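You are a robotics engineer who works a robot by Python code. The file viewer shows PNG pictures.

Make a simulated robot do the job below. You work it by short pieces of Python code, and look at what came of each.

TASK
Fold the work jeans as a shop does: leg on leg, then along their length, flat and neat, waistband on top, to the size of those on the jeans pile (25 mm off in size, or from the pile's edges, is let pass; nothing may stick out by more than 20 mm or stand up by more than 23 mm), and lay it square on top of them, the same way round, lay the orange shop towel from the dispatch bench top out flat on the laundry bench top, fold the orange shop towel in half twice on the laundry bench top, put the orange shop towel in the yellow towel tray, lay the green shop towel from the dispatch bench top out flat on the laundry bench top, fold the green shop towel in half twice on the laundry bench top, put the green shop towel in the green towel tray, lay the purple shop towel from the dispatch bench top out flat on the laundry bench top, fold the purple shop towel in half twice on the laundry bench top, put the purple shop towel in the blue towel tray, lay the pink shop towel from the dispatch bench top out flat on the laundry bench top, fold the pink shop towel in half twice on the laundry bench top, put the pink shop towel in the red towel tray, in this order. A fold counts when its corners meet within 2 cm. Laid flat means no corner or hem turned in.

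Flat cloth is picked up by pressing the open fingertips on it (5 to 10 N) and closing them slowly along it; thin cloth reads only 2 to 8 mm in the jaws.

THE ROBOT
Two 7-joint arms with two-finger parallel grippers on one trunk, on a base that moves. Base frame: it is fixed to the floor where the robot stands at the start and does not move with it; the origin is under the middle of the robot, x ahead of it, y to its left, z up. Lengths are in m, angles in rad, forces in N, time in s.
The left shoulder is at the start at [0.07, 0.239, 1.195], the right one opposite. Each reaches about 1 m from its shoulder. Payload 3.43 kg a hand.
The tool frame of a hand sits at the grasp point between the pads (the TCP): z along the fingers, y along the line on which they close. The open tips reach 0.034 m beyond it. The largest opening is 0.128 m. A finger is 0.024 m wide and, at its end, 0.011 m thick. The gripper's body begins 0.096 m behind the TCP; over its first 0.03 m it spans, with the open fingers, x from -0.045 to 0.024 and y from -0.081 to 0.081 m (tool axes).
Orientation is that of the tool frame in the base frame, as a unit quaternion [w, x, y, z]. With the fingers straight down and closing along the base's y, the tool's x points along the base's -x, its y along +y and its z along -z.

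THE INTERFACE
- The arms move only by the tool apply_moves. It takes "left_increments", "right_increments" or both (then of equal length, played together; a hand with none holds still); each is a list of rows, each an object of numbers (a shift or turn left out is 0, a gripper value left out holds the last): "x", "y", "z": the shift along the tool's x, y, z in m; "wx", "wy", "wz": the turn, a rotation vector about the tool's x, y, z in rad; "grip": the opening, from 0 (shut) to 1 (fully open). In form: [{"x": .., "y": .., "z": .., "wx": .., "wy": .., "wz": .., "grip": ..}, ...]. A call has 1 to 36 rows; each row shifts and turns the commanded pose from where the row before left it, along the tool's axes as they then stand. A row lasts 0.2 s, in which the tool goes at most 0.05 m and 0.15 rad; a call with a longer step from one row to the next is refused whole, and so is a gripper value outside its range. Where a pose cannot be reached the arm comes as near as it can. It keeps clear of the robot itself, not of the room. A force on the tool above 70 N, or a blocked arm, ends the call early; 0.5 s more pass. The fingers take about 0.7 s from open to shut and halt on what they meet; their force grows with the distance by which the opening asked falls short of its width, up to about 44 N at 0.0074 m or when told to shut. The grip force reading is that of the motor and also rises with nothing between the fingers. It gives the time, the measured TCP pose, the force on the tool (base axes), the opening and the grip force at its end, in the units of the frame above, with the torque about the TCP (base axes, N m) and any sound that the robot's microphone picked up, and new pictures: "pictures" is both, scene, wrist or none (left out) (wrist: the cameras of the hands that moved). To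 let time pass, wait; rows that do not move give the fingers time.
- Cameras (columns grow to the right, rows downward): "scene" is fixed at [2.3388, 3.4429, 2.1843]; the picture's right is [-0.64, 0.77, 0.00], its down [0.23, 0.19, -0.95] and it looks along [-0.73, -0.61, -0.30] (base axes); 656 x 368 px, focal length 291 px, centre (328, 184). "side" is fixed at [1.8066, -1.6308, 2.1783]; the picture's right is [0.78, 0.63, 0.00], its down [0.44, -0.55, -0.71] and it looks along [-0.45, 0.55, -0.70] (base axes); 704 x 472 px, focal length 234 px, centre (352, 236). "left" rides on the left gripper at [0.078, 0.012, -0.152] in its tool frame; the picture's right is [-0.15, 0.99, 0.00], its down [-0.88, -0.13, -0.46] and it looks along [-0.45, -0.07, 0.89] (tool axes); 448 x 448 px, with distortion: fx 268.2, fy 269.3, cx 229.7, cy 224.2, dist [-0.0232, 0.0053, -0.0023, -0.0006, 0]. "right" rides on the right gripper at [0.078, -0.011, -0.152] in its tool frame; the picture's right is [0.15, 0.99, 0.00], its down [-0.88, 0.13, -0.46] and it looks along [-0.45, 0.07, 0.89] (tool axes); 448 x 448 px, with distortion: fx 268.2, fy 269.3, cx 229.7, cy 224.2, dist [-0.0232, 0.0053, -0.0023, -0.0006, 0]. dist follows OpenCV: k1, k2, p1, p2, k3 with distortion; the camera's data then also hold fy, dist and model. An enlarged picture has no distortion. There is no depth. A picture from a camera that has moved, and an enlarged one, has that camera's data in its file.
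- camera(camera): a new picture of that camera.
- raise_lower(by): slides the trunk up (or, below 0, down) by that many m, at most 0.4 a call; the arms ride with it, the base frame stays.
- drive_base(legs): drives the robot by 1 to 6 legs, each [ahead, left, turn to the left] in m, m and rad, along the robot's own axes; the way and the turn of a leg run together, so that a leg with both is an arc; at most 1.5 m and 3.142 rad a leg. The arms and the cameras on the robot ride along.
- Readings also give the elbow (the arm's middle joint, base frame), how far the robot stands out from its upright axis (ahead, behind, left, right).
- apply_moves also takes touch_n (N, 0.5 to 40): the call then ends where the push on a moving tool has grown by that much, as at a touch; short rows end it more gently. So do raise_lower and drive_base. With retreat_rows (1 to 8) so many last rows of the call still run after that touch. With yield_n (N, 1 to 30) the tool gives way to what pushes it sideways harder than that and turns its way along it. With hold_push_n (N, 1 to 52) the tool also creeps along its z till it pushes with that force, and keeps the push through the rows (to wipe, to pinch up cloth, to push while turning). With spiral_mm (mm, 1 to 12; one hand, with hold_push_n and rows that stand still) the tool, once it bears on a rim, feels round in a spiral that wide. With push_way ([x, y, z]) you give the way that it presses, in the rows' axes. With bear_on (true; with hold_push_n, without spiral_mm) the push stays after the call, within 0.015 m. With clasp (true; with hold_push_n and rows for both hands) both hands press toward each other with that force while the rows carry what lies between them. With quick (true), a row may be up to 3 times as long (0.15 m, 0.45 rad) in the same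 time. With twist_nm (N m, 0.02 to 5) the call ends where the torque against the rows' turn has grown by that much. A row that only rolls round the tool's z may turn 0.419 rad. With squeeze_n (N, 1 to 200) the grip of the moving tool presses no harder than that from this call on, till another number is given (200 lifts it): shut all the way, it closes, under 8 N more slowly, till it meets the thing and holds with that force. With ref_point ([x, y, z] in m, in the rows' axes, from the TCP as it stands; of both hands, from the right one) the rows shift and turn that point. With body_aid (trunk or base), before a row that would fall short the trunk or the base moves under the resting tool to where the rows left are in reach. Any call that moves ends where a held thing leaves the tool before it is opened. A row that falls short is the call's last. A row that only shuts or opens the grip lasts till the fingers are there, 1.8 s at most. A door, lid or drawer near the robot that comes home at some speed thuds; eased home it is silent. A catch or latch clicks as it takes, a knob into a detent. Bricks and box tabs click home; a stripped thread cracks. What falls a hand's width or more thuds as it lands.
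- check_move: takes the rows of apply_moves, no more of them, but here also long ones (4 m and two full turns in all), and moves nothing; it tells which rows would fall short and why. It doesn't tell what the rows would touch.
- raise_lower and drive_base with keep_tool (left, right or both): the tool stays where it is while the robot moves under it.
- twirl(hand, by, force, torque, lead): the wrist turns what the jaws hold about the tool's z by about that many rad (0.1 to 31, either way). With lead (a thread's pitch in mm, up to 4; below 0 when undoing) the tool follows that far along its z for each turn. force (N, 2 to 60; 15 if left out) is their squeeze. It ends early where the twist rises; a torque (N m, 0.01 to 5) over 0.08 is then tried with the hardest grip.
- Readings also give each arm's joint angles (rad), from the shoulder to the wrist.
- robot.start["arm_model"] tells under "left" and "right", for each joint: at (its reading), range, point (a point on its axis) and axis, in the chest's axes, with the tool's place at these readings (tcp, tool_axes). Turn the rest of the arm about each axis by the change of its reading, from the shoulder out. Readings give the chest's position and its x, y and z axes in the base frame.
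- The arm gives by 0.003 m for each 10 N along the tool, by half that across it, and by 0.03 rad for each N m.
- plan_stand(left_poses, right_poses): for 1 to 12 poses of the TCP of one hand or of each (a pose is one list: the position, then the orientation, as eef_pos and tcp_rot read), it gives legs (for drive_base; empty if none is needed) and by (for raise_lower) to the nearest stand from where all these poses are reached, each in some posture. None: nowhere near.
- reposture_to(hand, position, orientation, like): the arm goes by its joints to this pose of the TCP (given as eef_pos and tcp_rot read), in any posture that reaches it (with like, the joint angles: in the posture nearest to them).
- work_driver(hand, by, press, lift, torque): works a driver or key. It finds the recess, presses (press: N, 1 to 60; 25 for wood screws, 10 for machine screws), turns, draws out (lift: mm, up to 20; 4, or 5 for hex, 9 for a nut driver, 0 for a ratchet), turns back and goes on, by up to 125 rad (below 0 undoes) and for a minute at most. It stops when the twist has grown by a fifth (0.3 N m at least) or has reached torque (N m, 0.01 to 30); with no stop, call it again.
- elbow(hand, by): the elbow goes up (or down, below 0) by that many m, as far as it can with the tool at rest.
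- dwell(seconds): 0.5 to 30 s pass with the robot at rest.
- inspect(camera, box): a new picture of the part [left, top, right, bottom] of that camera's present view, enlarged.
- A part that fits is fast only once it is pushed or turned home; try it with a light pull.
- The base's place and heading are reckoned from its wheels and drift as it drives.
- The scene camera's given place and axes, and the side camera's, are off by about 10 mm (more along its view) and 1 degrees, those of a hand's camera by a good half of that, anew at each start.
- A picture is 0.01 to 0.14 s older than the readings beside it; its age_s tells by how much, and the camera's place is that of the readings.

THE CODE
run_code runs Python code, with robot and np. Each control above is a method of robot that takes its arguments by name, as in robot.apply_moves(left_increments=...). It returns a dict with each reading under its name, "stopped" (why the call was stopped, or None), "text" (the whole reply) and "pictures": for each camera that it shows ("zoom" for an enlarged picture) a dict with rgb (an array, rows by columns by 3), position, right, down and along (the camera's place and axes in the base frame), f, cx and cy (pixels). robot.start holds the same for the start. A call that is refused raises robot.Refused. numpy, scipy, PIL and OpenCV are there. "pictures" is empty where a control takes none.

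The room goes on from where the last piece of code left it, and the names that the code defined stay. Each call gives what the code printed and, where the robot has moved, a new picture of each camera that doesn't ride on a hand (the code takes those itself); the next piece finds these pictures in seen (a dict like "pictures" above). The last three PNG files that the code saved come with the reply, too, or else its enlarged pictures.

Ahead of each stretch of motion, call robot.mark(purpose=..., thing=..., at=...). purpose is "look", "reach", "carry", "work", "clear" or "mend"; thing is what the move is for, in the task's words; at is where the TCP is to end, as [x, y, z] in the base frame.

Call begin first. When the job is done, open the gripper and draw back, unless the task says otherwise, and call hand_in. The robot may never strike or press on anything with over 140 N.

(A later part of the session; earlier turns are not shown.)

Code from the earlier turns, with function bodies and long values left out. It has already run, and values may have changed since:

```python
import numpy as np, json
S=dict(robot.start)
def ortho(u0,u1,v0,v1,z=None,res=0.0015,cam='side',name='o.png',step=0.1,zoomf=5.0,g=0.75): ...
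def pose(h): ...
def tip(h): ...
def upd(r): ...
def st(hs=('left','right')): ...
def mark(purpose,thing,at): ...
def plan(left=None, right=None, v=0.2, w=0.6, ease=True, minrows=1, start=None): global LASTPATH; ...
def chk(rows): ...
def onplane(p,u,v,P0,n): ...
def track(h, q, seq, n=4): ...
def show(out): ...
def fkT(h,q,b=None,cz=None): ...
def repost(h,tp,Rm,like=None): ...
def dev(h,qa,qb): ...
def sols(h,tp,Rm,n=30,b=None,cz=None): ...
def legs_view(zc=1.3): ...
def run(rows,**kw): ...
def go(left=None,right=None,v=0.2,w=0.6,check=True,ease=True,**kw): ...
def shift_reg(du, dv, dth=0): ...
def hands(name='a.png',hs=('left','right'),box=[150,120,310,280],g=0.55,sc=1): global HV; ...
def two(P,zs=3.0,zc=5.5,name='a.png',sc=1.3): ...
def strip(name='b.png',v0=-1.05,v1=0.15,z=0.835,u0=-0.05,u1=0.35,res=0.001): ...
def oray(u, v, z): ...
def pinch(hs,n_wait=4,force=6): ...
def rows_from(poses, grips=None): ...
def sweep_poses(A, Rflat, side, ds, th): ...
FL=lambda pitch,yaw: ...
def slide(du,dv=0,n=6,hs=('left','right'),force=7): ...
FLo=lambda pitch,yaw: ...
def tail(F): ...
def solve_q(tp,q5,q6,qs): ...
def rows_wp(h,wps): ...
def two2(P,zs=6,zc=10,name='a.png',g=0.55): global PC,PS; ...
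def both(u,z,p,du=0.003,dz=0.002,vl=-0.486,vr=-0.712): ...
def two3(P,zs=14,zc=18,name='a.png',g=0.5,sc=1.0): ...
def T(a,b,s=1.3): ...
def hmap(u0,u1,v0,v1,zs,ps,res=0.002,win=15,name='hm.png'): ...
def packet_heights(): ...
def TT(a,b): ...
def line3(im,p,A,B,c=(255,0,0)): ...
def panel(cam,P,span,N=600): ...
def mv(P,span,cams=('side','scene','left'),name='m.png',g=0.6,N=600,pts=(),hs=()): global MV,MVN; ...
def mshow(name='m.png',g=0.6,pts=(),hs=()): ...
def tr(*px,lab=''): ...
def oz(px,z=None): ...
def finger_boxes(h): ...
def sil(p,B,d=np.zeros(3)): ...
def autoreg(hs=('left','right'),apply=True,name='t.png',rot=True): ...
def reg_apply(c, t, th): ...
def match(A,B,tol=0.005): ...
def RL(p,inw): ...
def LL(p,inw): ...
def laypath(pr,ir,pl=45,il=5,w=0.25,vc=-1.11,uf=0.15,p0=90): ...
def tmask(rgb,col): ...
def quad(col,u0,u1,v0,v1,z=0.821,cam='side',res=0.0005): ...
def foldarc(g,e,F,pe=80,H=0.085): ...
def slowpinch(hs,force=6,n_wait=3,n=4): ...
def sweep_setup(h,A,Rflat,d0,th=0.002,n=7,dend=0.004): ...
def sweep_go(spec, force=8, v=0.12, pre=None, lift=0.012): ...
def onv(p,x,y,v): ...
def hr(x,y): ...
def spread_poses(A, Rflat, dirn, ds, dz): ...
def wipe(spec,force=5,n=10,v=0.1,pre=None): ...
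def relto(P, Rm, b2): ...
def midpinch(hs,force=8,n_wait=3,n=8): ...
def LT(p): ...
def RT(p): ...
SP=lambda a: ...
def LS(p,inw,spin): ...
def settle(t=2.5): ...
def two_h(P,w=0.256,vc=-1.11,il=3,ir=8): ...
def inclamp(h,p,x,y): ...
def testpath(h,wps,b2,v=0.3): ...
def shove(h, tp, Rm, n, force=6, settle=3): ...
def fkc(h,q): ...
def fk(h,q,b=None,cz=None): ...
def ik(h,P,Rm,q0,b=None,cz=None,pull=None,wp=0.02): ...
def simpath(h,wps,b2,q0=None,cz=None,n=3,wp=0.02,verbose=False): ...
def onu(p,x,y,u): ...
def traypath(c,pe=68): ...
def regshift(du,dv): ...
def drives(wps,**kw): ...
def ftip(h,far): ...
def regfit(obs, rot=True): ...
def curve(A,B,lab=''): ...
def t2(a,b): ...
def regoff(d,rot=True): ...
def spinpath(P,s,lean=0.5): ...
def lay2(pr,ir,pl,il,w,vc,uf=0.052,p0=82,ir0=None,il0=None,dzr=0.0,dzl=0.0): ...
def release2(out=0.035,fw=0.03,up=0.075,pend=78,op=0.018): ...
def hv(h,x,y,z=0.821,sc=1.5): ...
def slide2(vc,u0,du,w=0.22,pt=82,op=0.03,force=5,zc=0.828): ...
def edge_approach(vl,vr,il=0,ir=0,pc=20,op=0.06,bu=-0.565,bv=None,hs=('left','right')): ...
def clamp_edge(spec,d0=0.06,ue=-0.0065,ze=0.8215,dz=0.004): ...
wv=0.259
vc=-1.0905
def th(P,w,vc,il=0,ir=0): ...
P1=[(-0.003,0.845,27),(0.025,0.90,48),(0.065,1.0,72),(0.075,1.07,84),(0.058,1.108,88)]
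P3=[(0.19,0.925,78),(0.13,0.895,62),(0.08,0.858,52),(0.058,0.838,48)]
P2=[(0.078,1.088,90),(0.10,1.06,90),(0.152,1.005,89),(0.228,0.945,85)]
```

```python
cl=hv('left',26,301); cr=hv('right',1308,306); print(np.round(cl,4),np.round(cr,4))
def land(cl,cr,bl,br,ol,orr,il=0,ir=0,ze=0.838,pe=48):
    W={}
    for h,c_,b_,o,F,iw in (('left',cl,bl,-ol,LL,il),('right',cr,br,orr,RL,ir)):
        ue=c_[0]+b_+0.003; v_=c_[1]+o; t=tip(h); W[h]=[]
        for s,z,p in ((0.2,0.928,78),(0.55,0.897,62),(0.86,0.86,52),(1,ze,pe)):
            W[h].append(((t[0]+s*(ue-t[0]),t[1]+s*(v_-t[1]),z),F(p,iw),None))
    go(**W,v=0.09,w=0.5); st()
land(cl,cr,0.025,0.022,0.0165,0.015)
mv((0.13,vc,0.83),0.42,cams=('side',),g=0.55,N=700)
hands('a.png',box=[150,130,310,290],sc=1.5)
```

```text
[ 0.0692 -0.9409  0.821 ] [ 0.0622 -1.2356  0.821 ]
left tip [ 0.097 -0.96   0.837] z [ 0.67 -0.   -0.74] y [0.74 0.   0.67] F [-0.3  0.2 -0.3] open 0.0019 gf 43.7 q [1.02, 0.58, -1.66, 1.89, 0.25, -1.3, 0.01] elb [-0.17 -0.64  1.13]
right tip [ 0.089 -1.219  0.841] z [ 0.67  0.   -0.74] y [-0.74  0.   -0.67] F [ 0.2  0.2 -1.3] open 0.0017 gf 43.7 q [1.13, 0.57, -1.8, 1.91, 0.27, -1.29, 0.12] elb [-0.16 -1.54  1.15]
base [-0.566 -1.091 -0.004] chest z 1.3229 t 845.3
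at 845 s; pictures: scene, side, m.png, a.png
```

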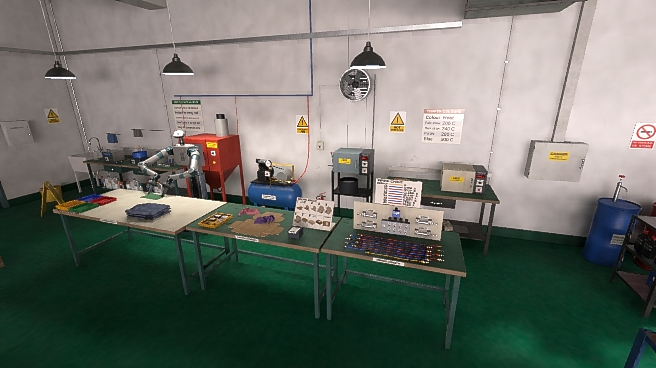

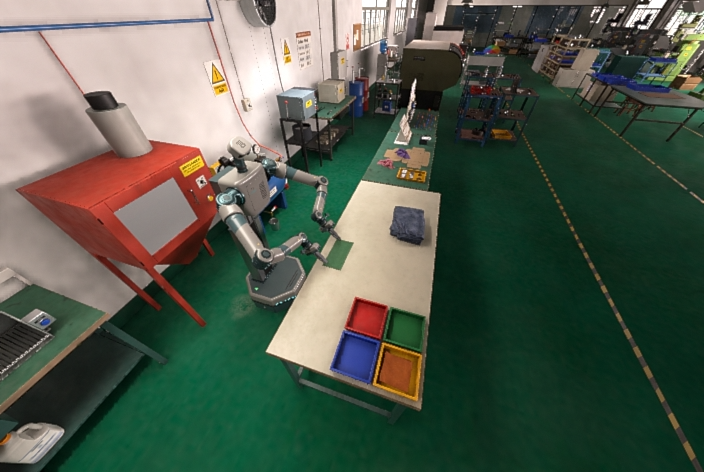

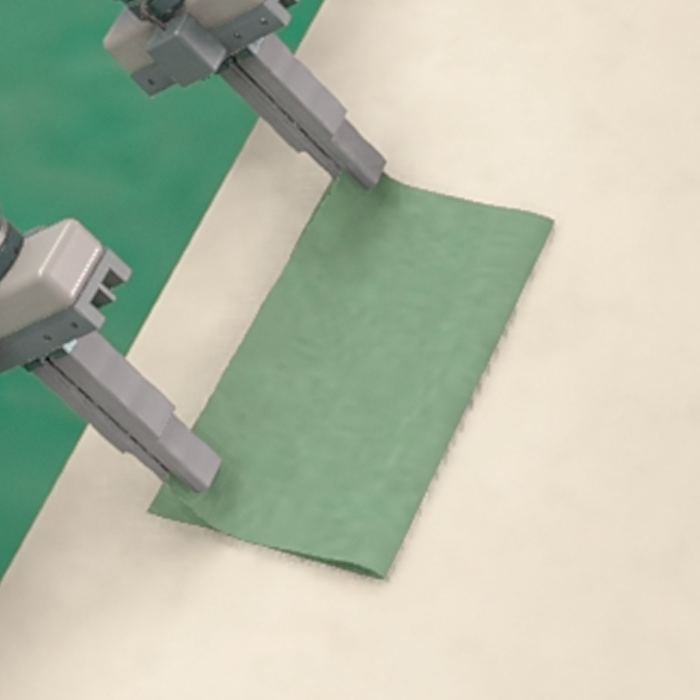

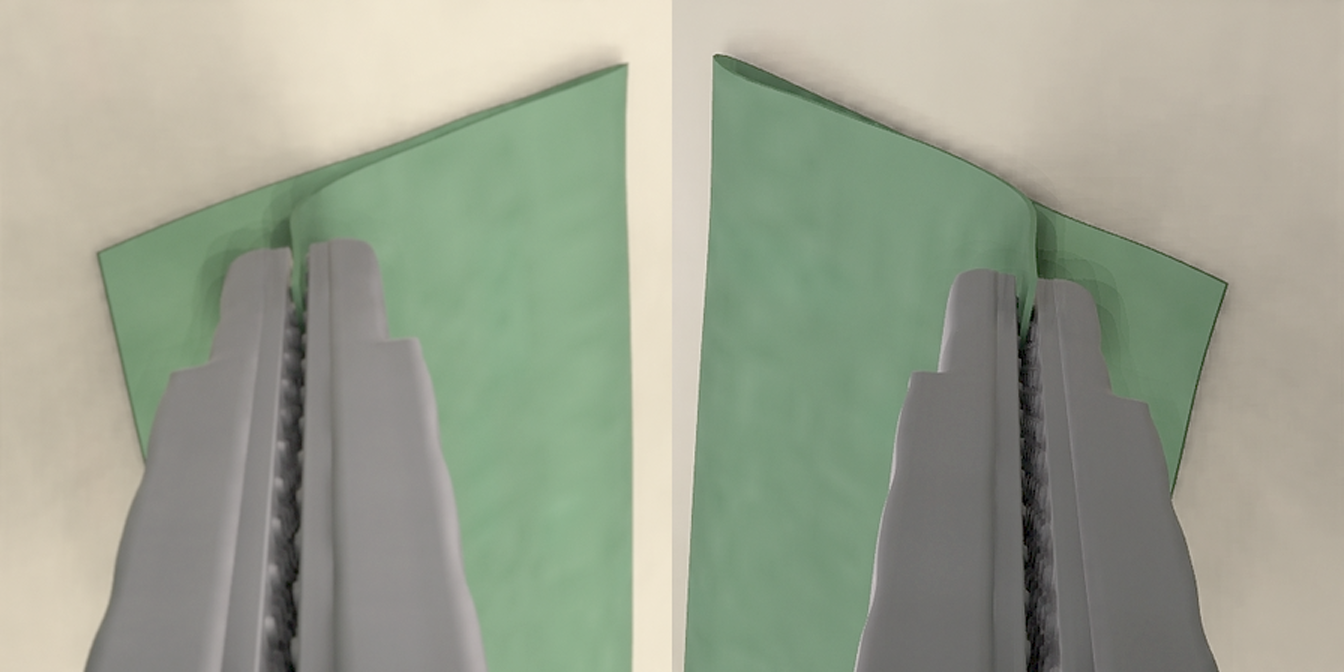

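```python
print(np.round(hv('left',97,252),4),np.round(hv('right',1228,284),4))
mark('clear','green shop towel',(0.12,vc,0.91))
release2(); st()
Q=quad('green',0.01,0.3,-1.3,-0.88); print({k:np.round(v,3) for k,v in Q.items()})
mv((0.13,vc,0.83),0.42,cams=('side','scene'),g=0.55,N=700)
hands('a.png',box=[120,110,340,330],sc=1.5)
```

```text
[ 0.0704 -0.9419  0.821 ] [ 0.0588 -1.2354  0.821 ]
left tip [ 0.127 -0.941  0.912] z [ 0.21 -0.   -0.98] y [ 0.98 -0.    0.21] F [ 0.5  0.4 -1. ] open 0.0301 gf 0.1 q [1.31, 0.53, -1.55, 1.59, 1.15, -1.36, -0.47] elb [-0.12 -0.66  1.22]
right tip [ 0.119 -1.236  0.913] z [ 0.21  0.   -0.98] y [-0.98 -0.   -0.21] F [-0.   0.2  0.1] open 0.0301 gf 0.0 q [1.4, 0.53, -1.7, 1.62, 1.22, -1.28, -0.41] elb [-0.12 -1.52  1.25]
base [-0.566 -1.091 -0.004] chest z 1.3203 t 848.1
{'FL': array([ 0.21 , -0.943]), 'FR': array([ 0.204, -1.237]), 'NR': array([ 0.061, -1.234]), 'NL': array([ 0.067, -0.943])}
at 848 s; pictures: scene, side, m.png, a.png
```

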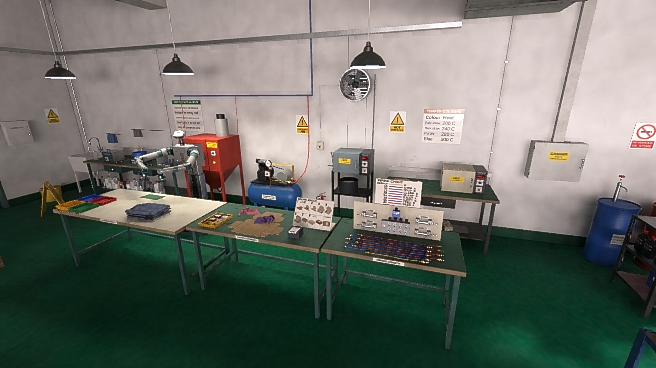

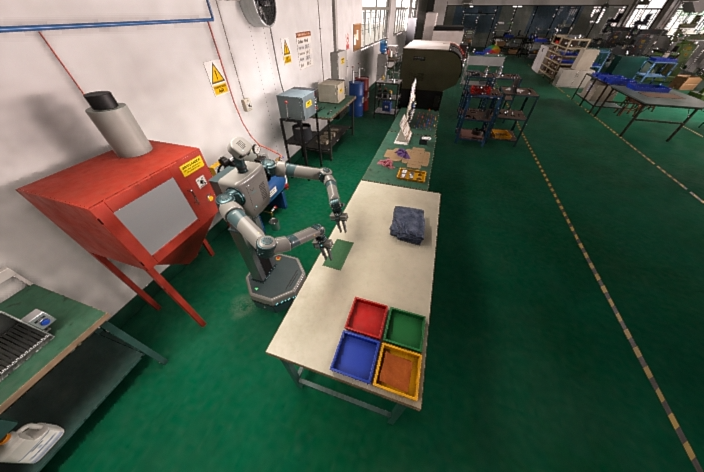

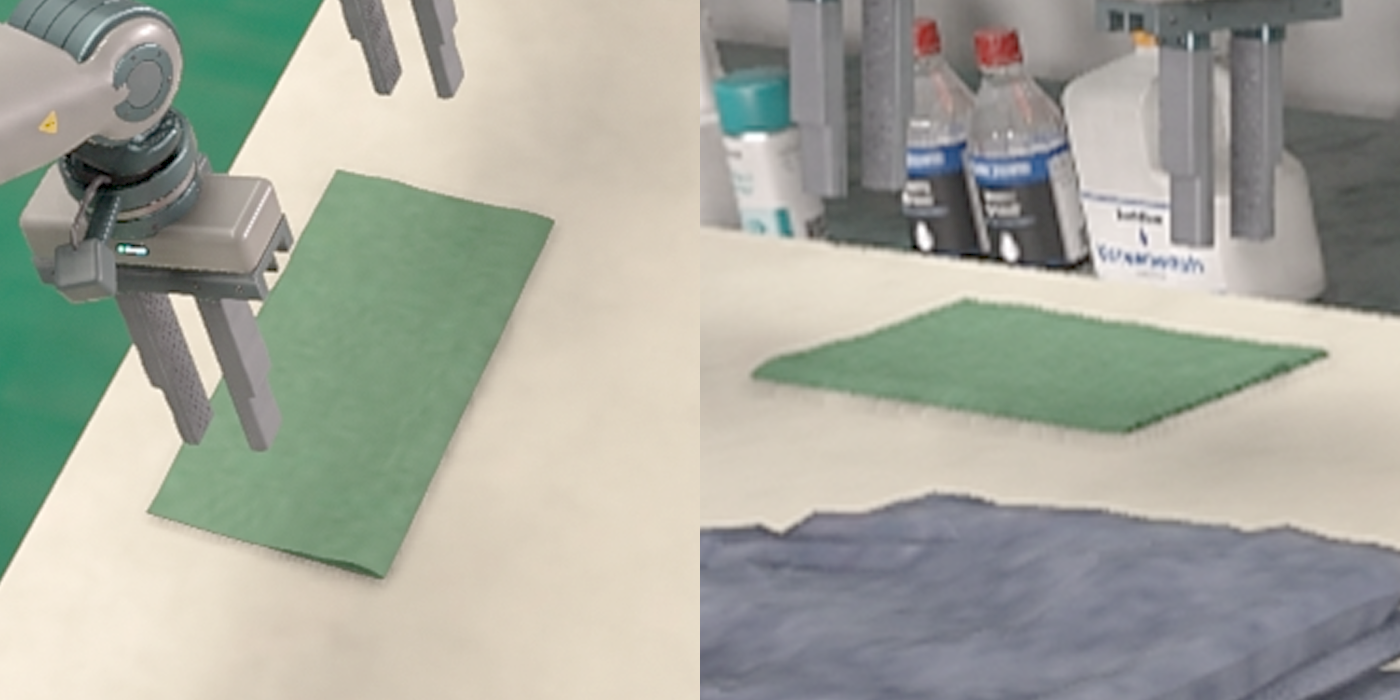

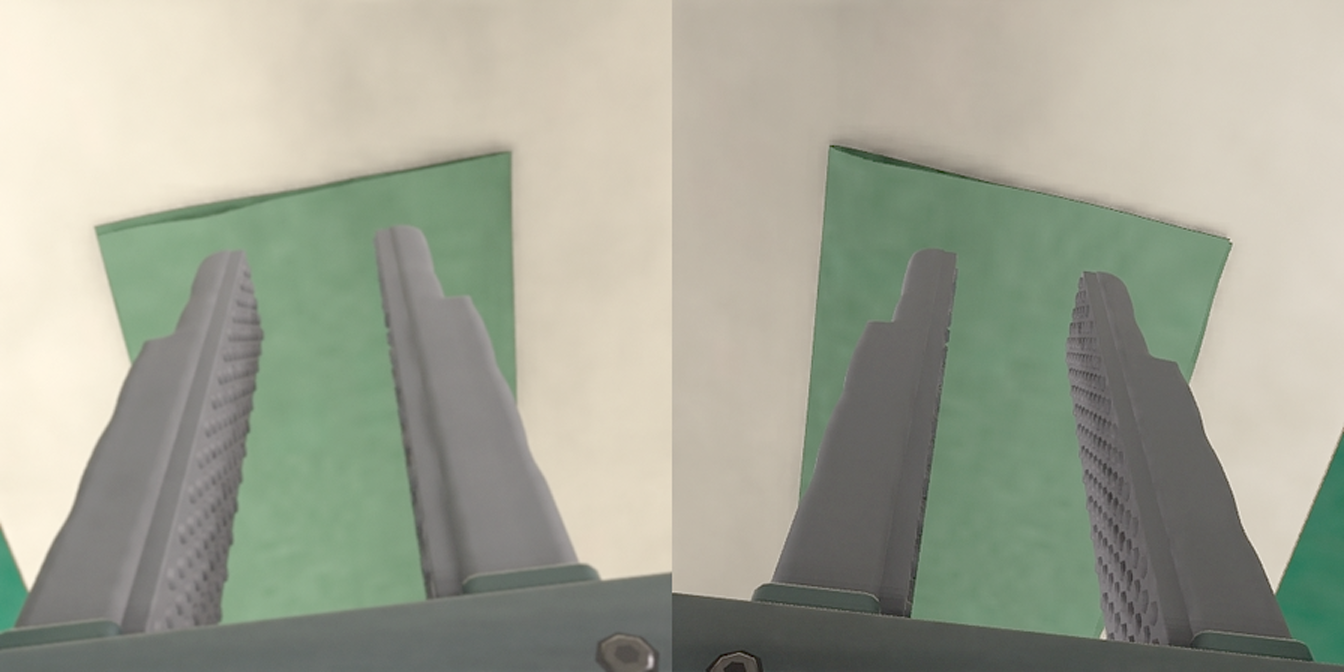

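```python
def turn_strip(Q,vend,oh=0.032,thing=''):
    C=np.mean(list(Q.values()),0); e=(Q['FL']+Q['NL'])-(Q['FR']+Q['NR']); ya=np.degrees(np.arctan2(e[1],e[0]))-90; Ls=np.linalg.norm(e)/2
    print('centre',np.round(C,3),'yaw',round(ya,1),'len',round(Ls,3))
    mark('reach',thing,(C[0],C[1],0.823))
    go(left=[((0.09,vend+0.19,0.915),LL(75,4),0.04),((0.03,vend+0.20,0.90),LL(65,6),0.055),((0.0,vend+0.19,0.89),LL(60,6),0.06)],
       right=[((C[0],C[1]-0.05,0.89),FL(87,55),0.08),((C[0],C[1],0.855),FL(90,90+ya),0.11),((C[0],C[1],0.827),FL(90,90+ya),0.11)],v=0.13,w=0.7)
    mark('work',thing,(Ls/2-oh,vend,0.822))
    a=tip('right'); Ra=pose('right')[1]; ps=[(a,Ra)]+[(a,FL(90,90+ya))]*3; n=14; E=np.array([Ls/2-oh,vend,a[2]])
    for s in np.linspace(0,1,n+1)[1:]:
        p=a.copy(); p[0]=a[0]+(E[0]-a[0])*(s**3 if a[0]-E[0]<0.04 else s**1.5); p[1]=a[1]+(E[1]-a[1])*s; ps.append((p,FL(90,(90+ya)*(1-s))))
    run({'right':rows_from(ps)+[dict()]},hold_push_n=6); st(['right'])
vc=-1.09
turn_strip(Q,vc,thing='green shop towel')
ortho(-0.08,0.32,vc-0.16,vc+0.16,z=0.823,res=0.0006,step=0.05)
mv((0.11,vc,0.83),0.42,cams=('side','right'),g=0.55,N=700)
```

```text
centre [ 0.135 -1.089] yaw -1.1 len 0.293
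right tip [ 0.115 -1.089  0.822] z [ 0. -0. -1.] y [-1. -0. -0.] F [ 0.6 -1.   5.9] open 0.1102 gf 0.0 q [1.24, 0.12, -1.63, 1.08, 1.32, -1.33, -0.57] elb [-0.09 -1.34  1.18]
base [-0.566 -1.091 -0.004] chest z 1.3226 t 856.5
at 857 s; pictures: scene, side, o.png, m.png
```

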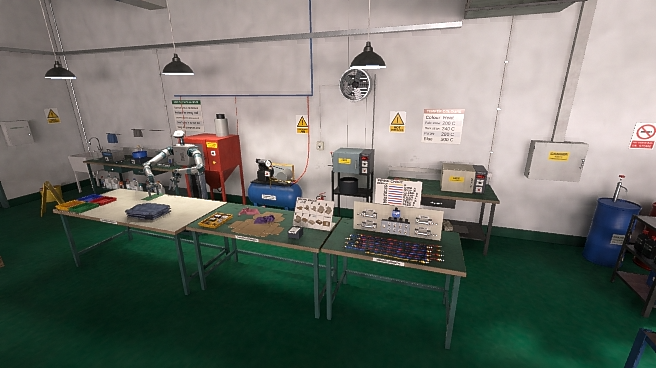

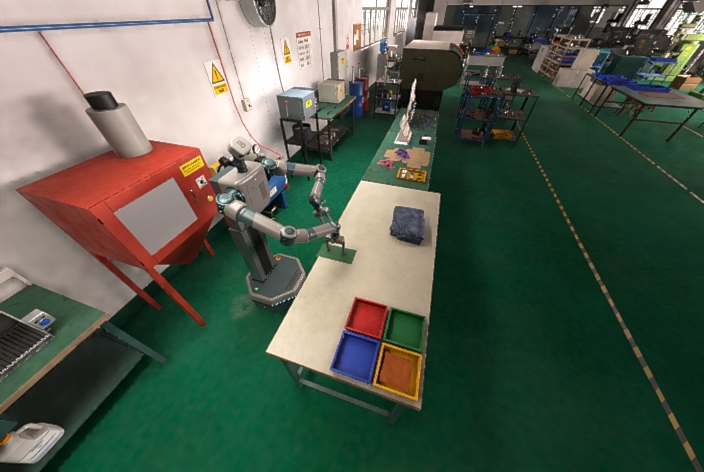

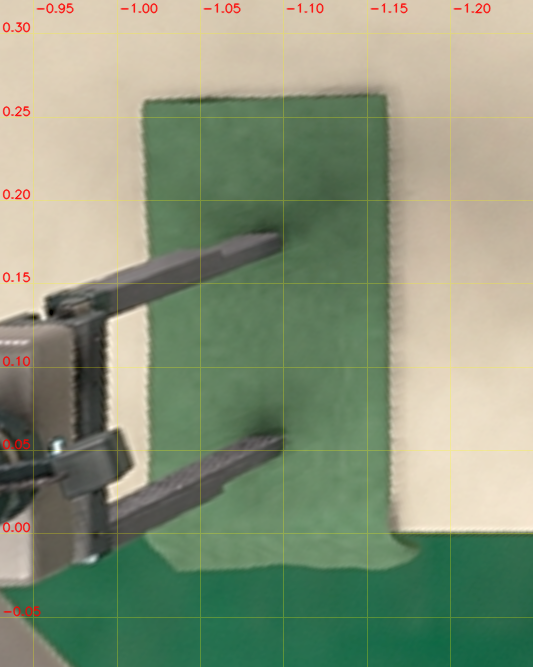

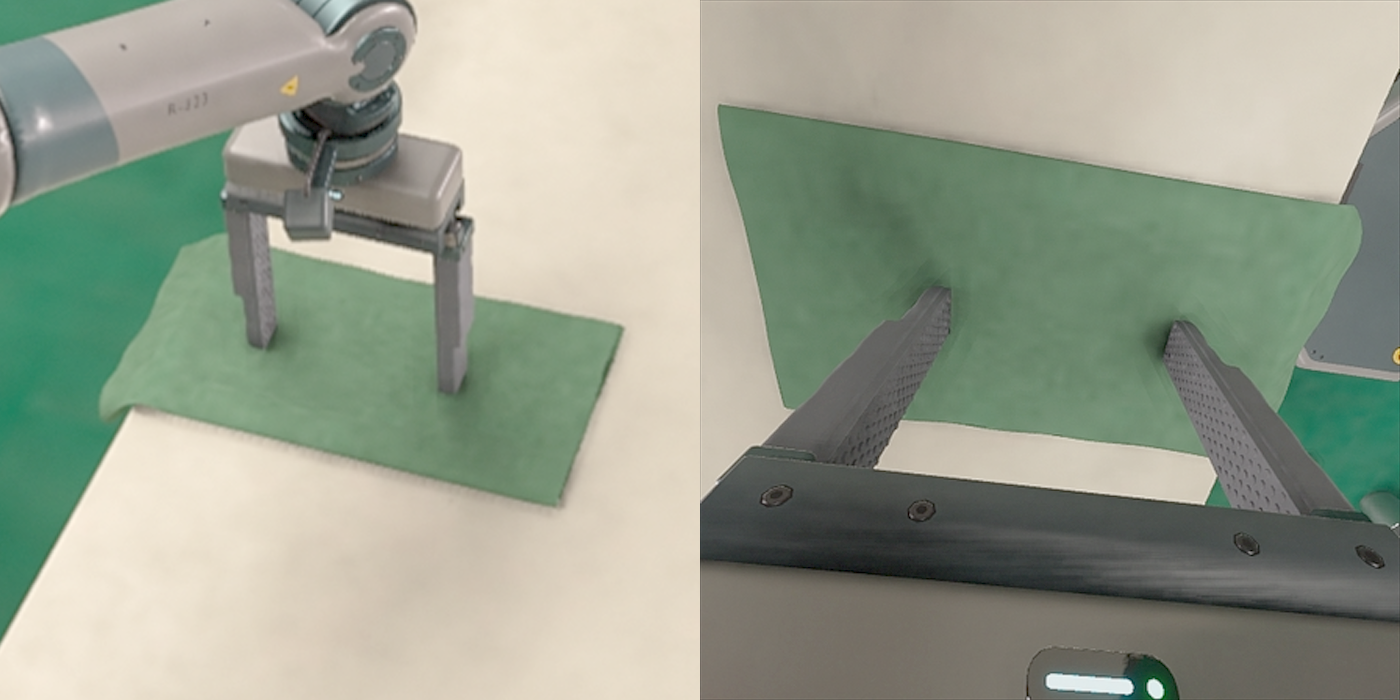

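```python
def end_approach(vl,vr,iw=12,pc=15,op=0.07):
    t=tip('right'); tl=tip('left')
    WR=[(t+[0,0,0.022],FL(88,0),0.11),((0.06,vr,0.885),RL(70,5),0.09),((-0.035,vr,0.875),RL(40,10),op),((-0.056,vr,0.838),RL(pc+5,iw),op),((-0.042,vr,0.826),RL(pc,iw),op),((-0.014,vr,0.82),RL(pc,iw),op)]
    WL=[(tl+[0,-0.005,0],None,None),((-0.02,vl+0.07,0.885),LL(52,8),op),((-0.045,vl+0.02,0.87),LL(35,10),op),((-0.056,vl,0.838),LL(pc+5,iw),op),((-0.042,vl,0.826),LL(pc,iw),op),((-0.014,vl,0.82),LL(pc,iw),op)]
    go(left=WL,right=WR,v=0.13,w=0.55); st()
vl,vr=-1.035,-1.147
mark('reach','green shop towel',(-0.008,vc,0.823))
end_approach(vl,vr)
hands('a.png',box=[130,110,330,310],sc=1.5)
mv((-0.02,vc,0.82),0.3,cams=('side',),g=0.55,N=750,hs=('left','right'))
```

```text
left tip [-0.017 -1.035  0.819] z [ 0.94 -0.21 -0.25] y [ 0.26 -0.    0.97] F [ 0.1 -0.  -0.8] open 0.0695 gf 0.1 q [0.69, 0.52, -1.87, 1.9, -0.81, -1.4, 0.33] elb [-0.26 -0.67  1.02]
right tip [-0.014 -1.146  0.816] z [ 0.95  0.2  -0.26] y [-0.26  0.   -0.97] F [-0.2  0.4 -0.2] open 0.071 gf 0.1 q [0.84, 0.46, -2.07, 1.9, -0.73, -1.52, 0.46] elb [-0.21 -1.5   1.05]
base [-0.566 -1.091 -0.004] chest z 1.3217 t 861.1
at 861 s; pictures: scene, side, a.png, m.png
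```

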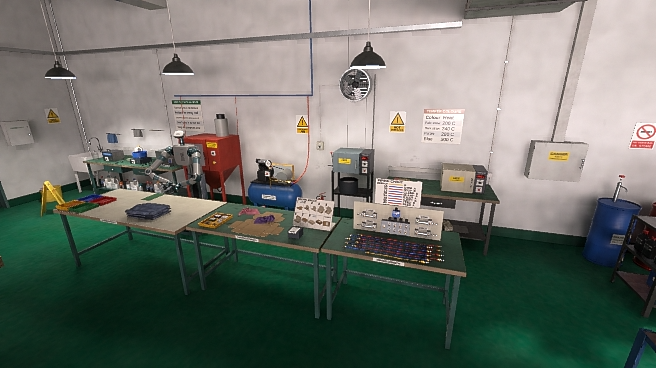

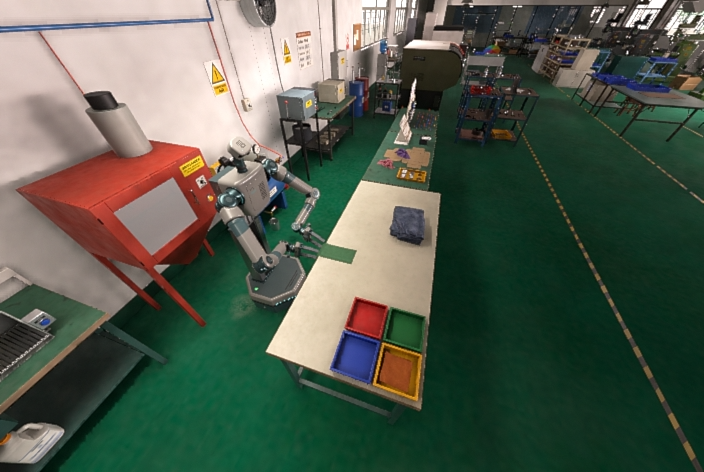

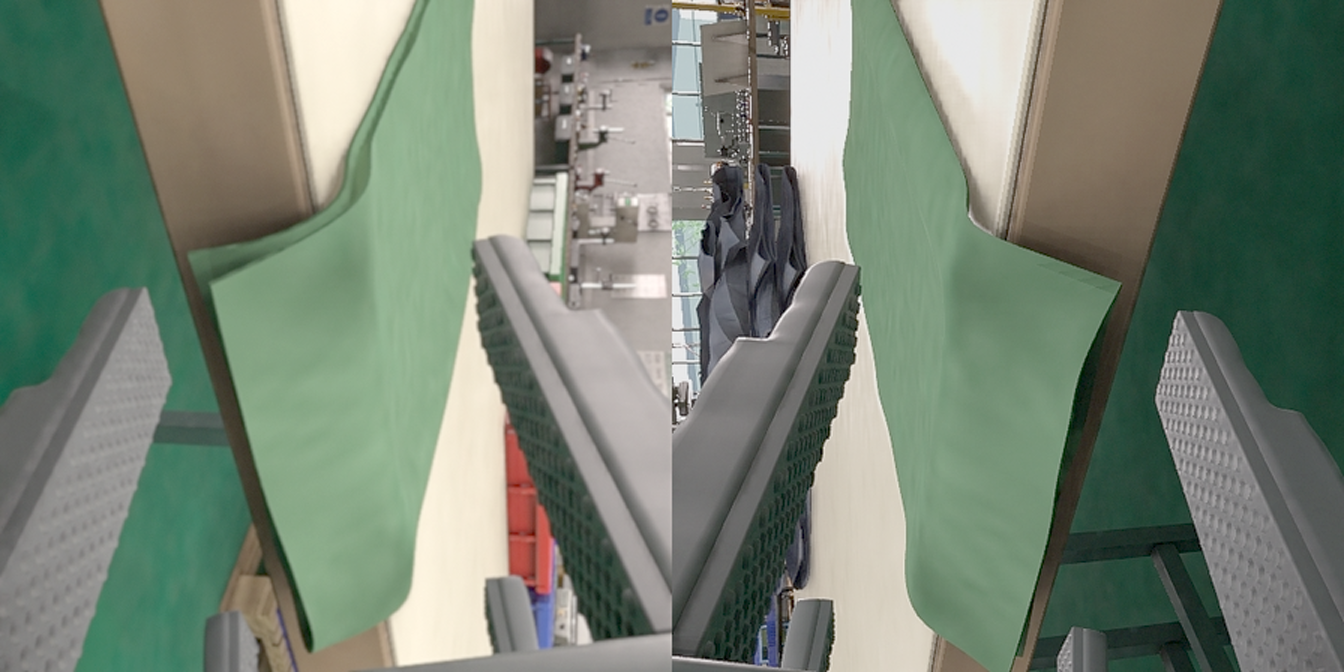

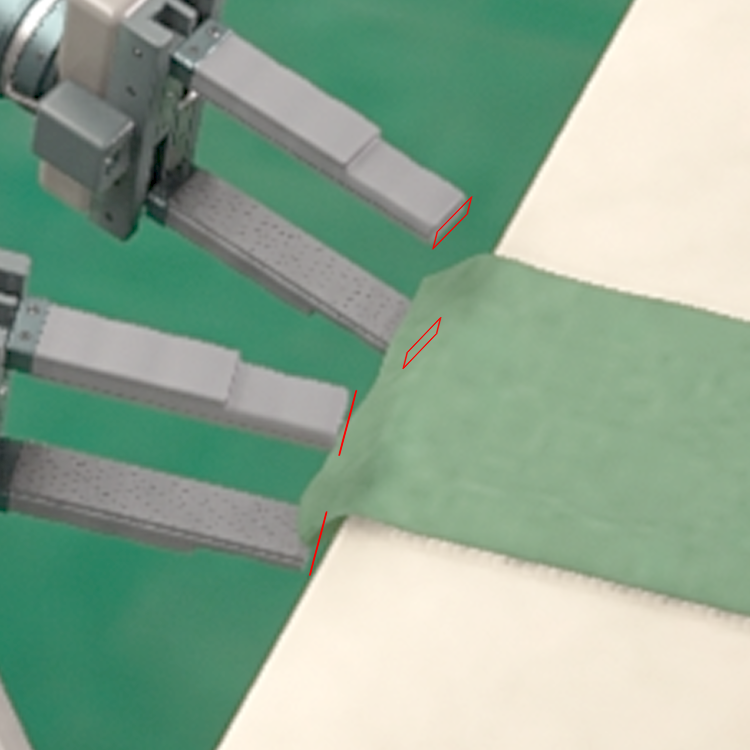

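```python
clamp_edge({'left':(vl,LL(15,12)),'right':(vr,RL(15,12))},d0=0.07,ue=-0.007,ze=0.824,dz=0.007); st()
hands('a.png',box=[170,150,290,270],sc=1.5)
mv((0.0,vc,0.82),0.26,cams=('side',),g=0.55,N=750)
print({k:np.round(v,3) for k,v in quad('green',0.1,0.42,-1.3,-0.88,z=0.823).items()})
```

```text
left tip [-0.005 -1.035  0.825] z [ 0.94 -0.21 -0.25] y [ 0.26 -0.    0.97] F [-0.3 -1.9 -0.2] open 0.008 gf 27.8 q [0.7, 0.52, -1.85, 1.9, -0.79, -1.38, 0.32] elb [-0.25 -0.66  1.02]
right tip [-0.007 -1.148  0.825] z [ 0.94  0.21 -0.26] y [-0.26  0.   -0.96] F [0.1 1.9 0.5] open 0.0116 gf 41.6 q [0.86, 0.47, -2.07, 1.91, -0.72, -1.5, 0.46] elb [-0.21 -1.5   1.05]
base [-0.566 -1.091 -0.004] chest z 1.3216 t 863.4
{'FL': array([ 0.249, -1.018]), 'FR': array([ 0.254, -1.16 ]), 'NR': array([ 0.101, -1.164]), 'NL': array([ 0.101, -1.02 ])}
at 863 s; pictures: scene, side, a.png, m.png
```

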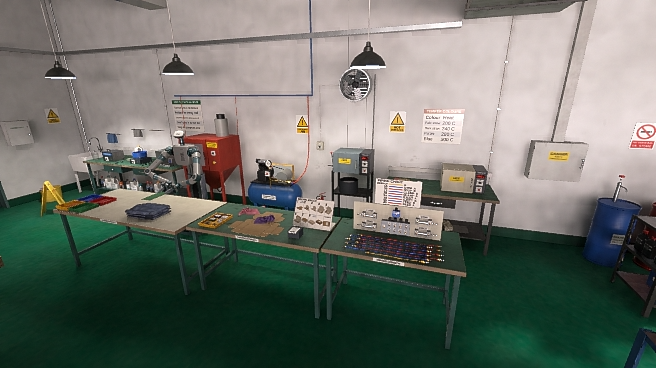

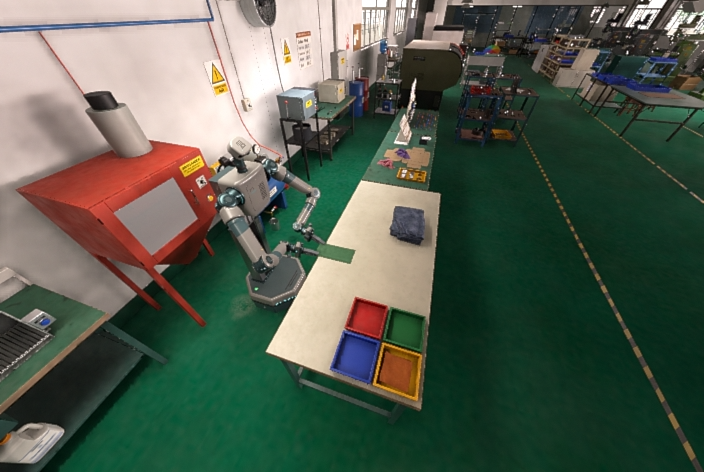

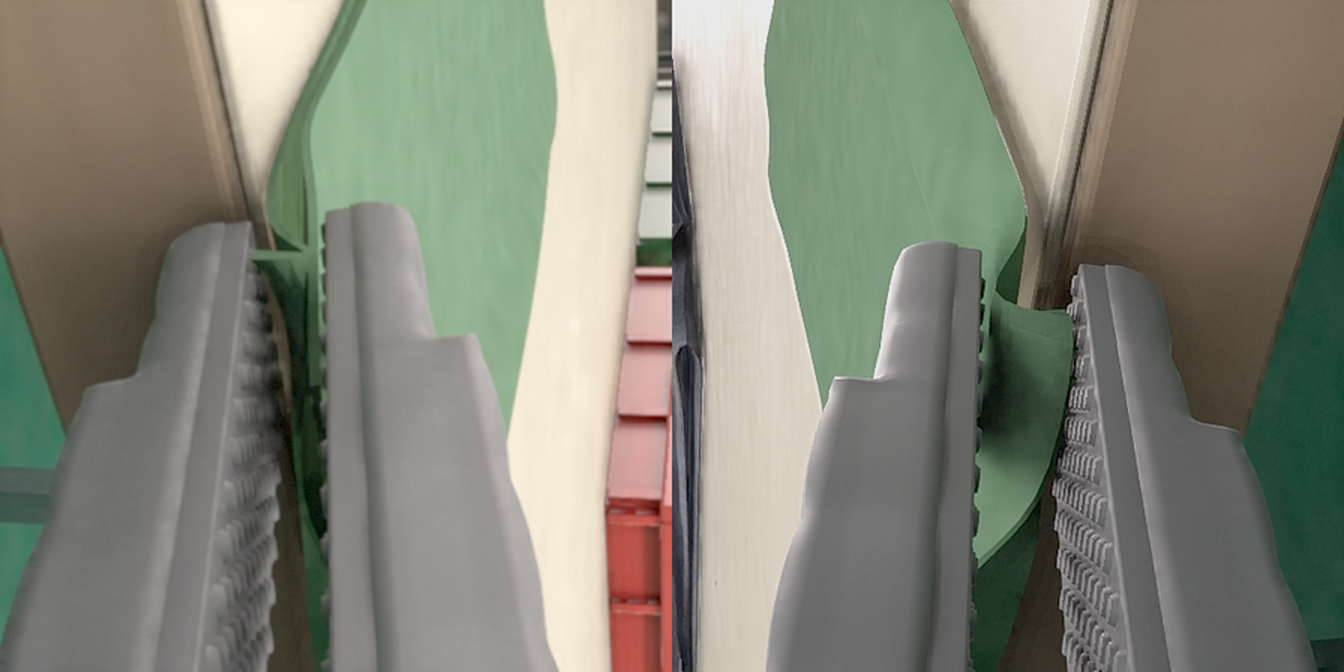

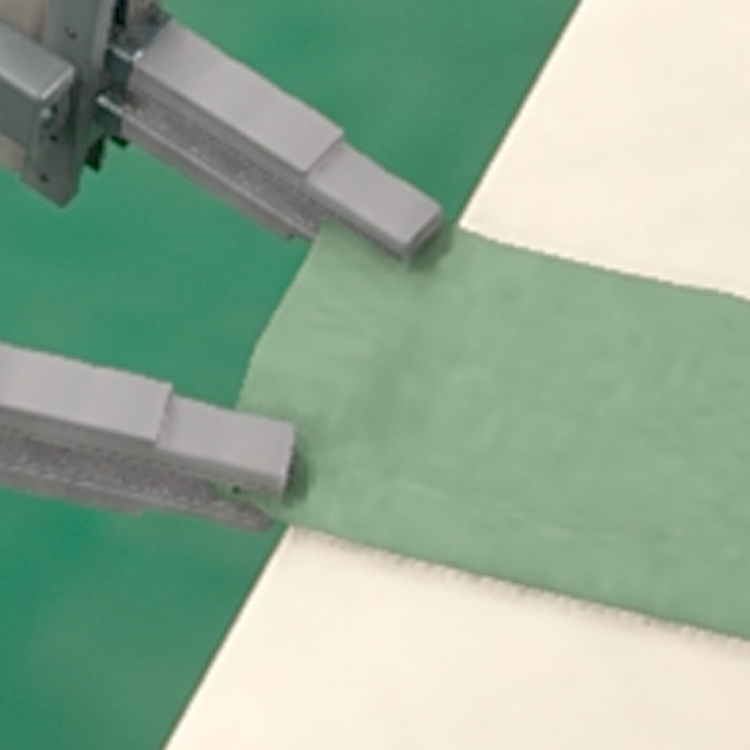

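```python
mark('mend','green shop towel',(-0.012,vc,0.845))
def both(P,vl,vr,iw=12):
    return dict(left=[((u,vl,z),LL(p,iw),o) for u,z,p,o in P],right=[((u,vr,z),RL(p,iw),o) for u,z,p,o in P])
go(**both([(-0.007,0.834,13,0.03),(-0.012,0.846,4,0.032),(-0.014,0.848,0,0.032)],vl,vr),v=0.04,w=0.4); st()
hands('a.png',box=[160,140,300,280],sc=1.5)
mv((-0.01,vc,0.83),0.22,cams=('side','scene'),g=0.55,N=700)
```

```text
left tip [-0.014 -1.036  0.849] z [ 0.98 -0.2  -0.  ] y [0. 0. 1.] F [0.1 0.5 0.2] open 0.0324 gf 0.1 q [0.65, 0.48, -1.89, 1.79, -1.09, -1.48, 0.39] elb [-0.26 -0.68  1.  ]
right tip [-0.015 -1.148  0.847] z [0.98 0.2  0.01] y [ 0.01  0.   -1.  ] F [-1.1 -0.2 -0.2] open 0.0317 gf 0.0 q [0.8, 0.43, -2.12, 1.78, -0.99, -1.64, 0.49] elb [-0.22 -1.48  1.03]
base [-0.566 -1.091 -0.004] chest z 1.3221 t 865.4
at 865 s; pictures: scene, side, a.png, m.png
```

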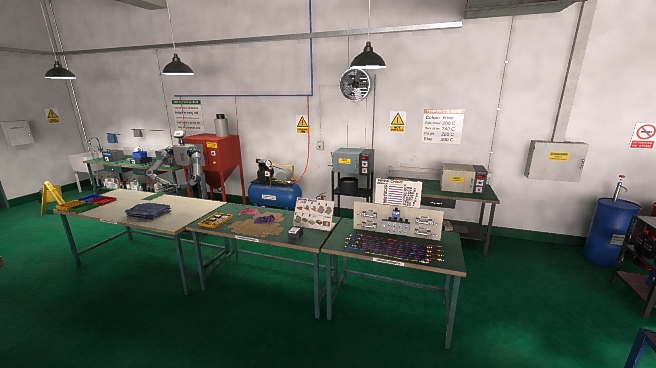

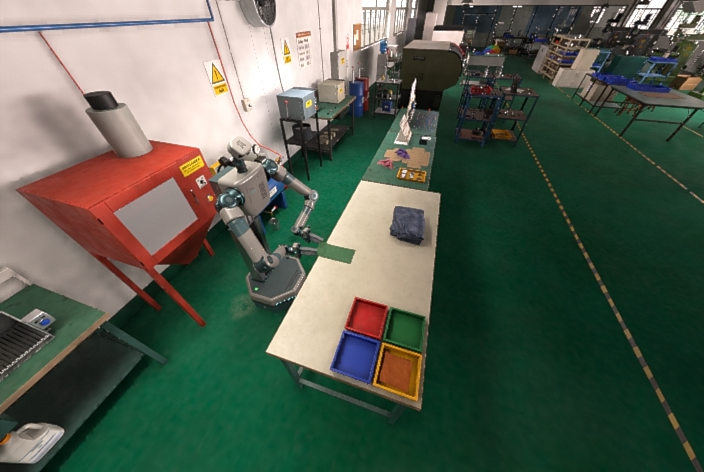

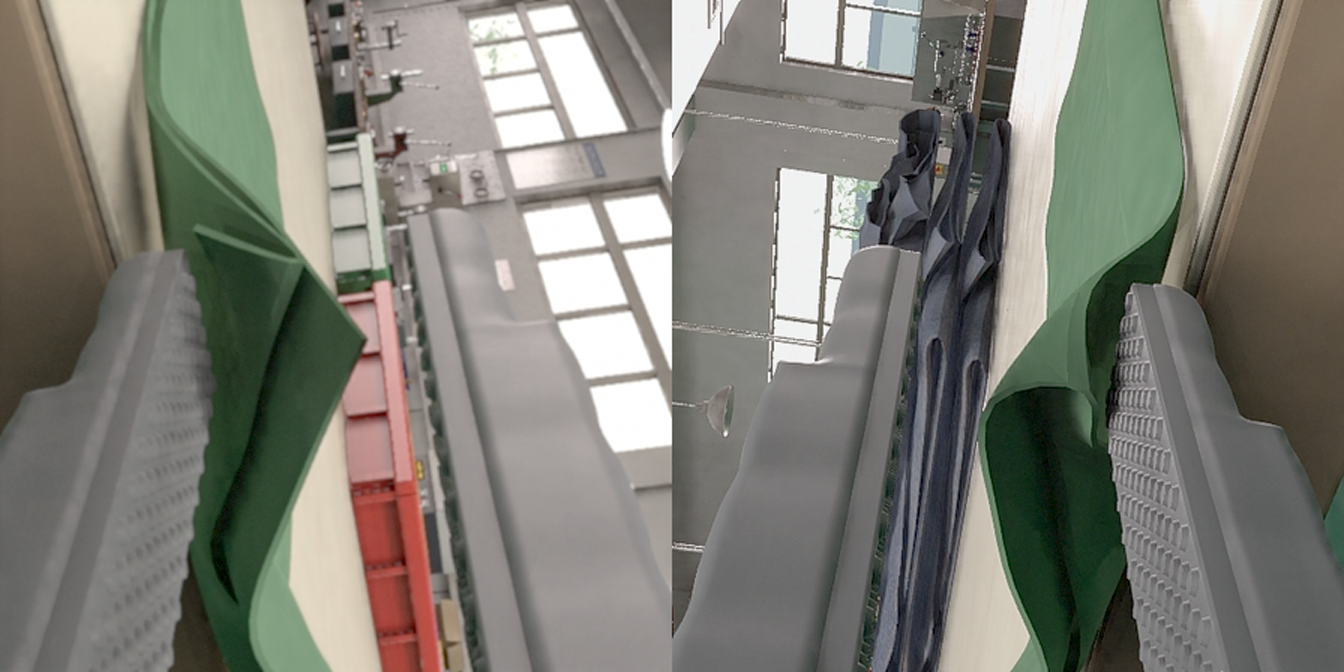

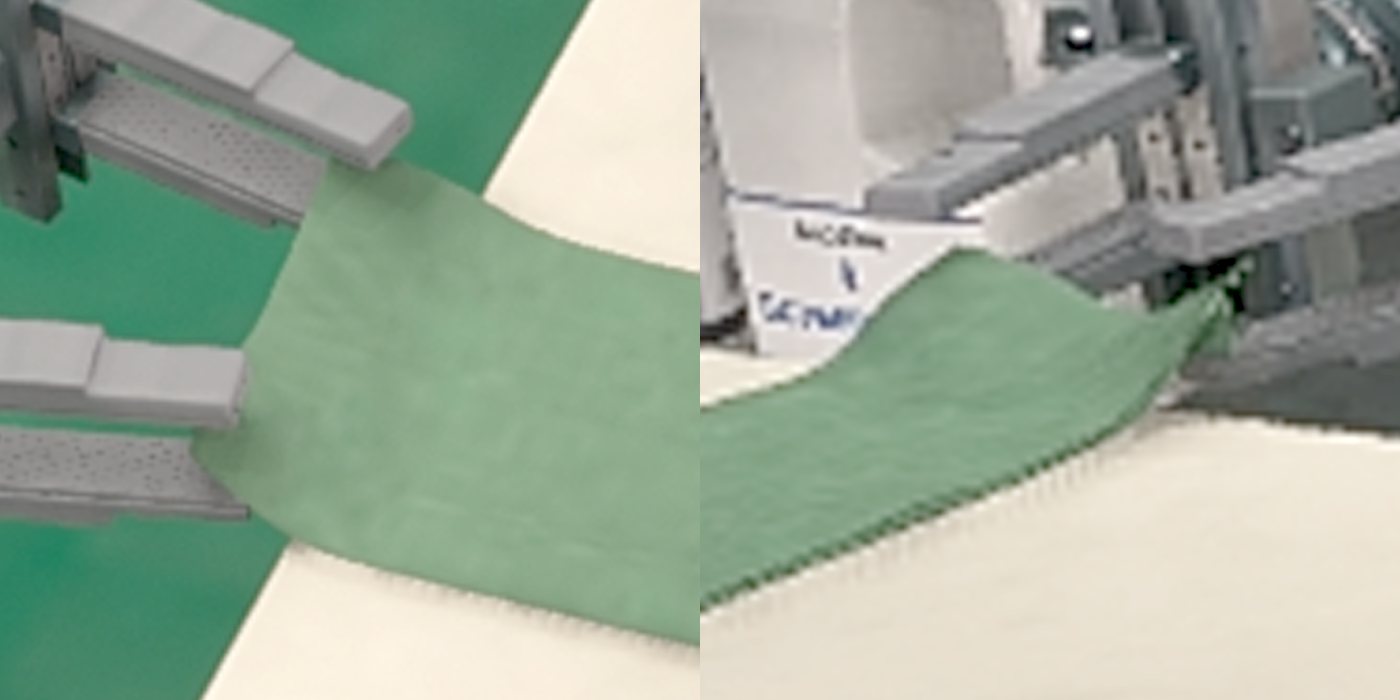

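```python
go(**both([(-0.03,0.849,0,0.032),(-0.055,0.846,2,0.035),(-0.068,0.85,8,0.045)],vl,vr),v=0.05,w=0.4)
hands('a.png',box=[150,110,330,290],sc=1.5)
Q=quad('green',0.03,0.42,-1.3,-0.88,z=0.823); print({k:np.round(v,3) for k,v in Q.items()})
mv((0.05,vc,0.82),0.3,cams=('side',),g=0.55,N=700)
```

```text
{'FL': array([ 0.249, -1.018]), 'FR': array([ 0.253, -1.161]), 'NR': array([ 0.031, -1.164]), 'NL': array([ 0.031, -1.021])}
at 868 s; pictures: scene, side, a.png, m.png
```

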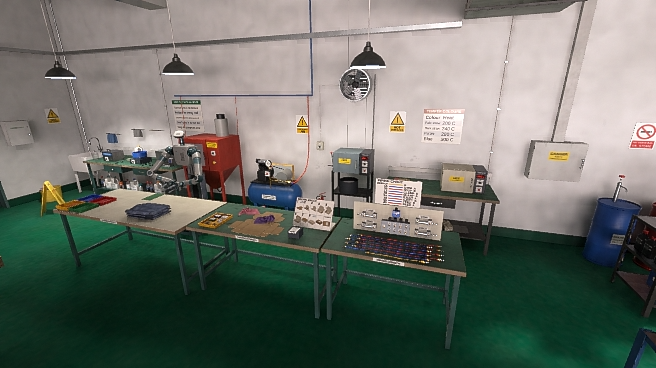

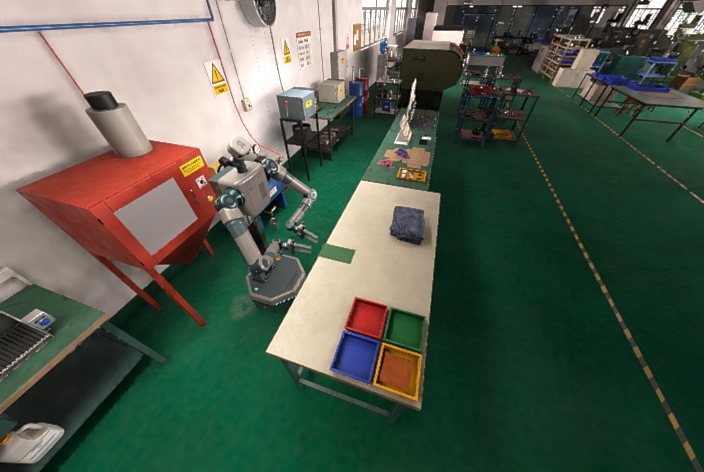

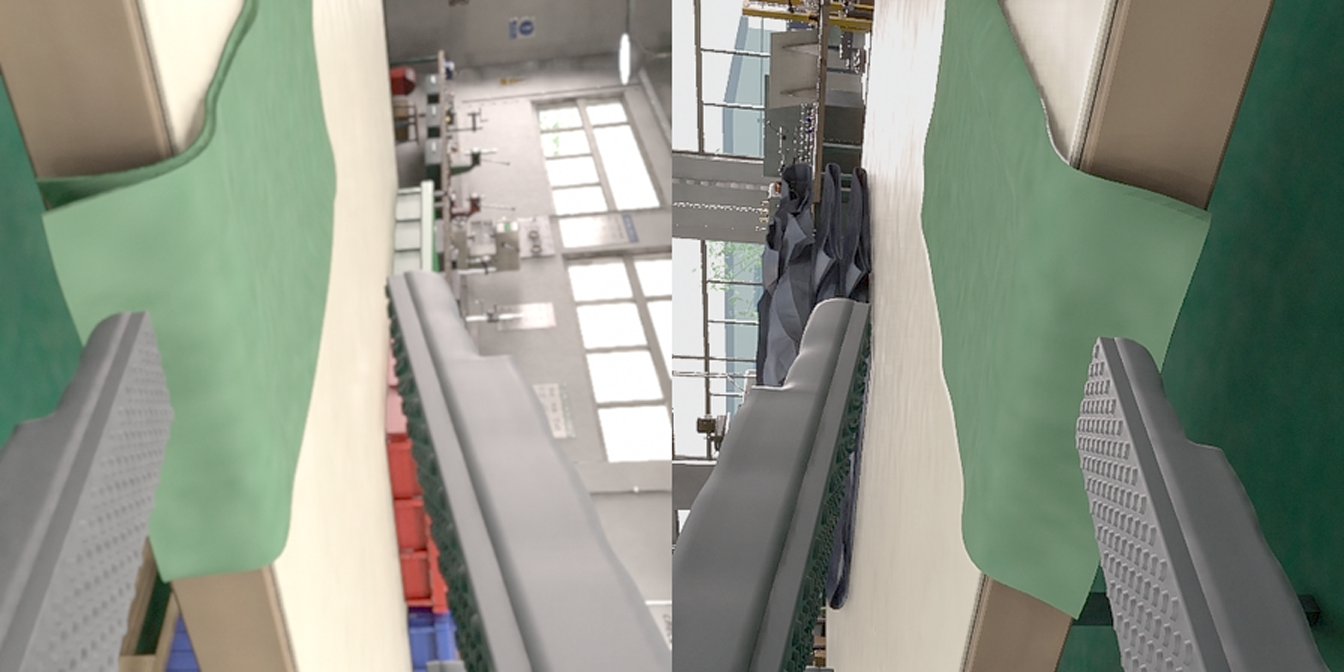

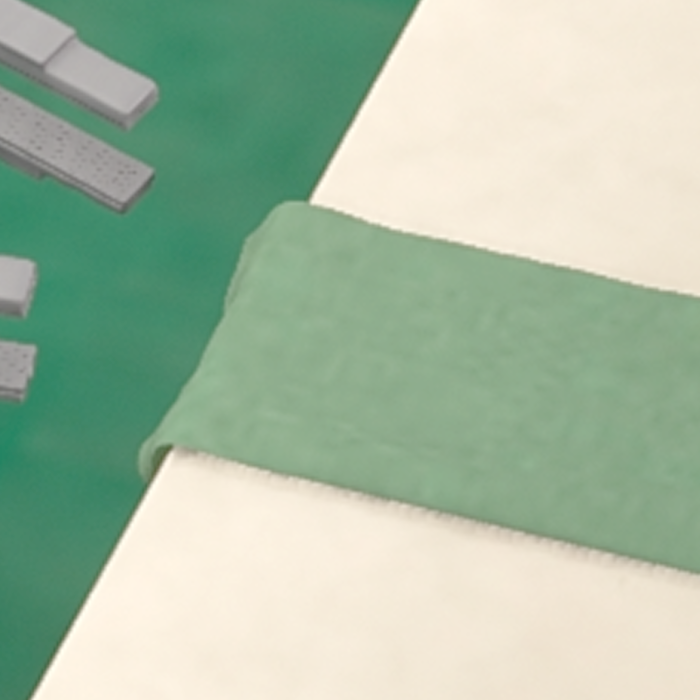

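```python
go(right=[((-0.04,vr+0.01,0.885),RL(35,8),0.06),((0.04,vc-0.02,0.885),RL(68,3),0.09),((0.095,vc,0.855),FL(90,0),0.11),((0.095,vc,0.827),FL(90,0),0.11)],
   left=[((-0.07,vl+0.03,0.85),LL(8,12),0.06),((-0.07,vl+0.05,0.845),LL(6,12),0.06),(None,None,None),(None,None,None)],v=0.13,w=0.6)
a=tip('right'); Rf=FL(90,0); us=[0,0,0,0.012,0.026,0.038,0.046,0.046,0.038,0.028,0.019]
run({'right':rows_from([(a,pose('right')[1])]+[(a+[x,0,0],Rf) for x in us])+[dict()]},hold_push_n=6); st(['right'])
Q=quad('green',0.2,0.42,-1.3,-0.88,z=0.823); print({k:np.round(v,3) for k,v in Q.items()})
hands('a.png',box=[110,60,350,300],sc=1.5)
mv((0.03,vc,0.82),0.24,cams=('side','scene'),g=0.55,N=700)
```

```text
right tip [ 0.115 -1.09   0.821] z [ 0. -0. -1.] y [-1.  0. -0.] F [ 1.  -0.8  6.9] open 0.1096 gf 0.0 q [1.15, 0.1, -1.44, 1.07, 1.15, -1.44, -0.61] elb [-0.1  -1.34  1.15]
base [-0.566 -1.091 -0.004] chest z 1.3224 t 874.0
{'FL': array([ 0.269, -1.019]), 'FR': array([ 0.273, -1.16 ]), 'NR': array([ 0.201, -1.163]), 'NL': array([ 0.201, -1.019])}
at 874 s; pictures: scene, side, a.png, m.png
```

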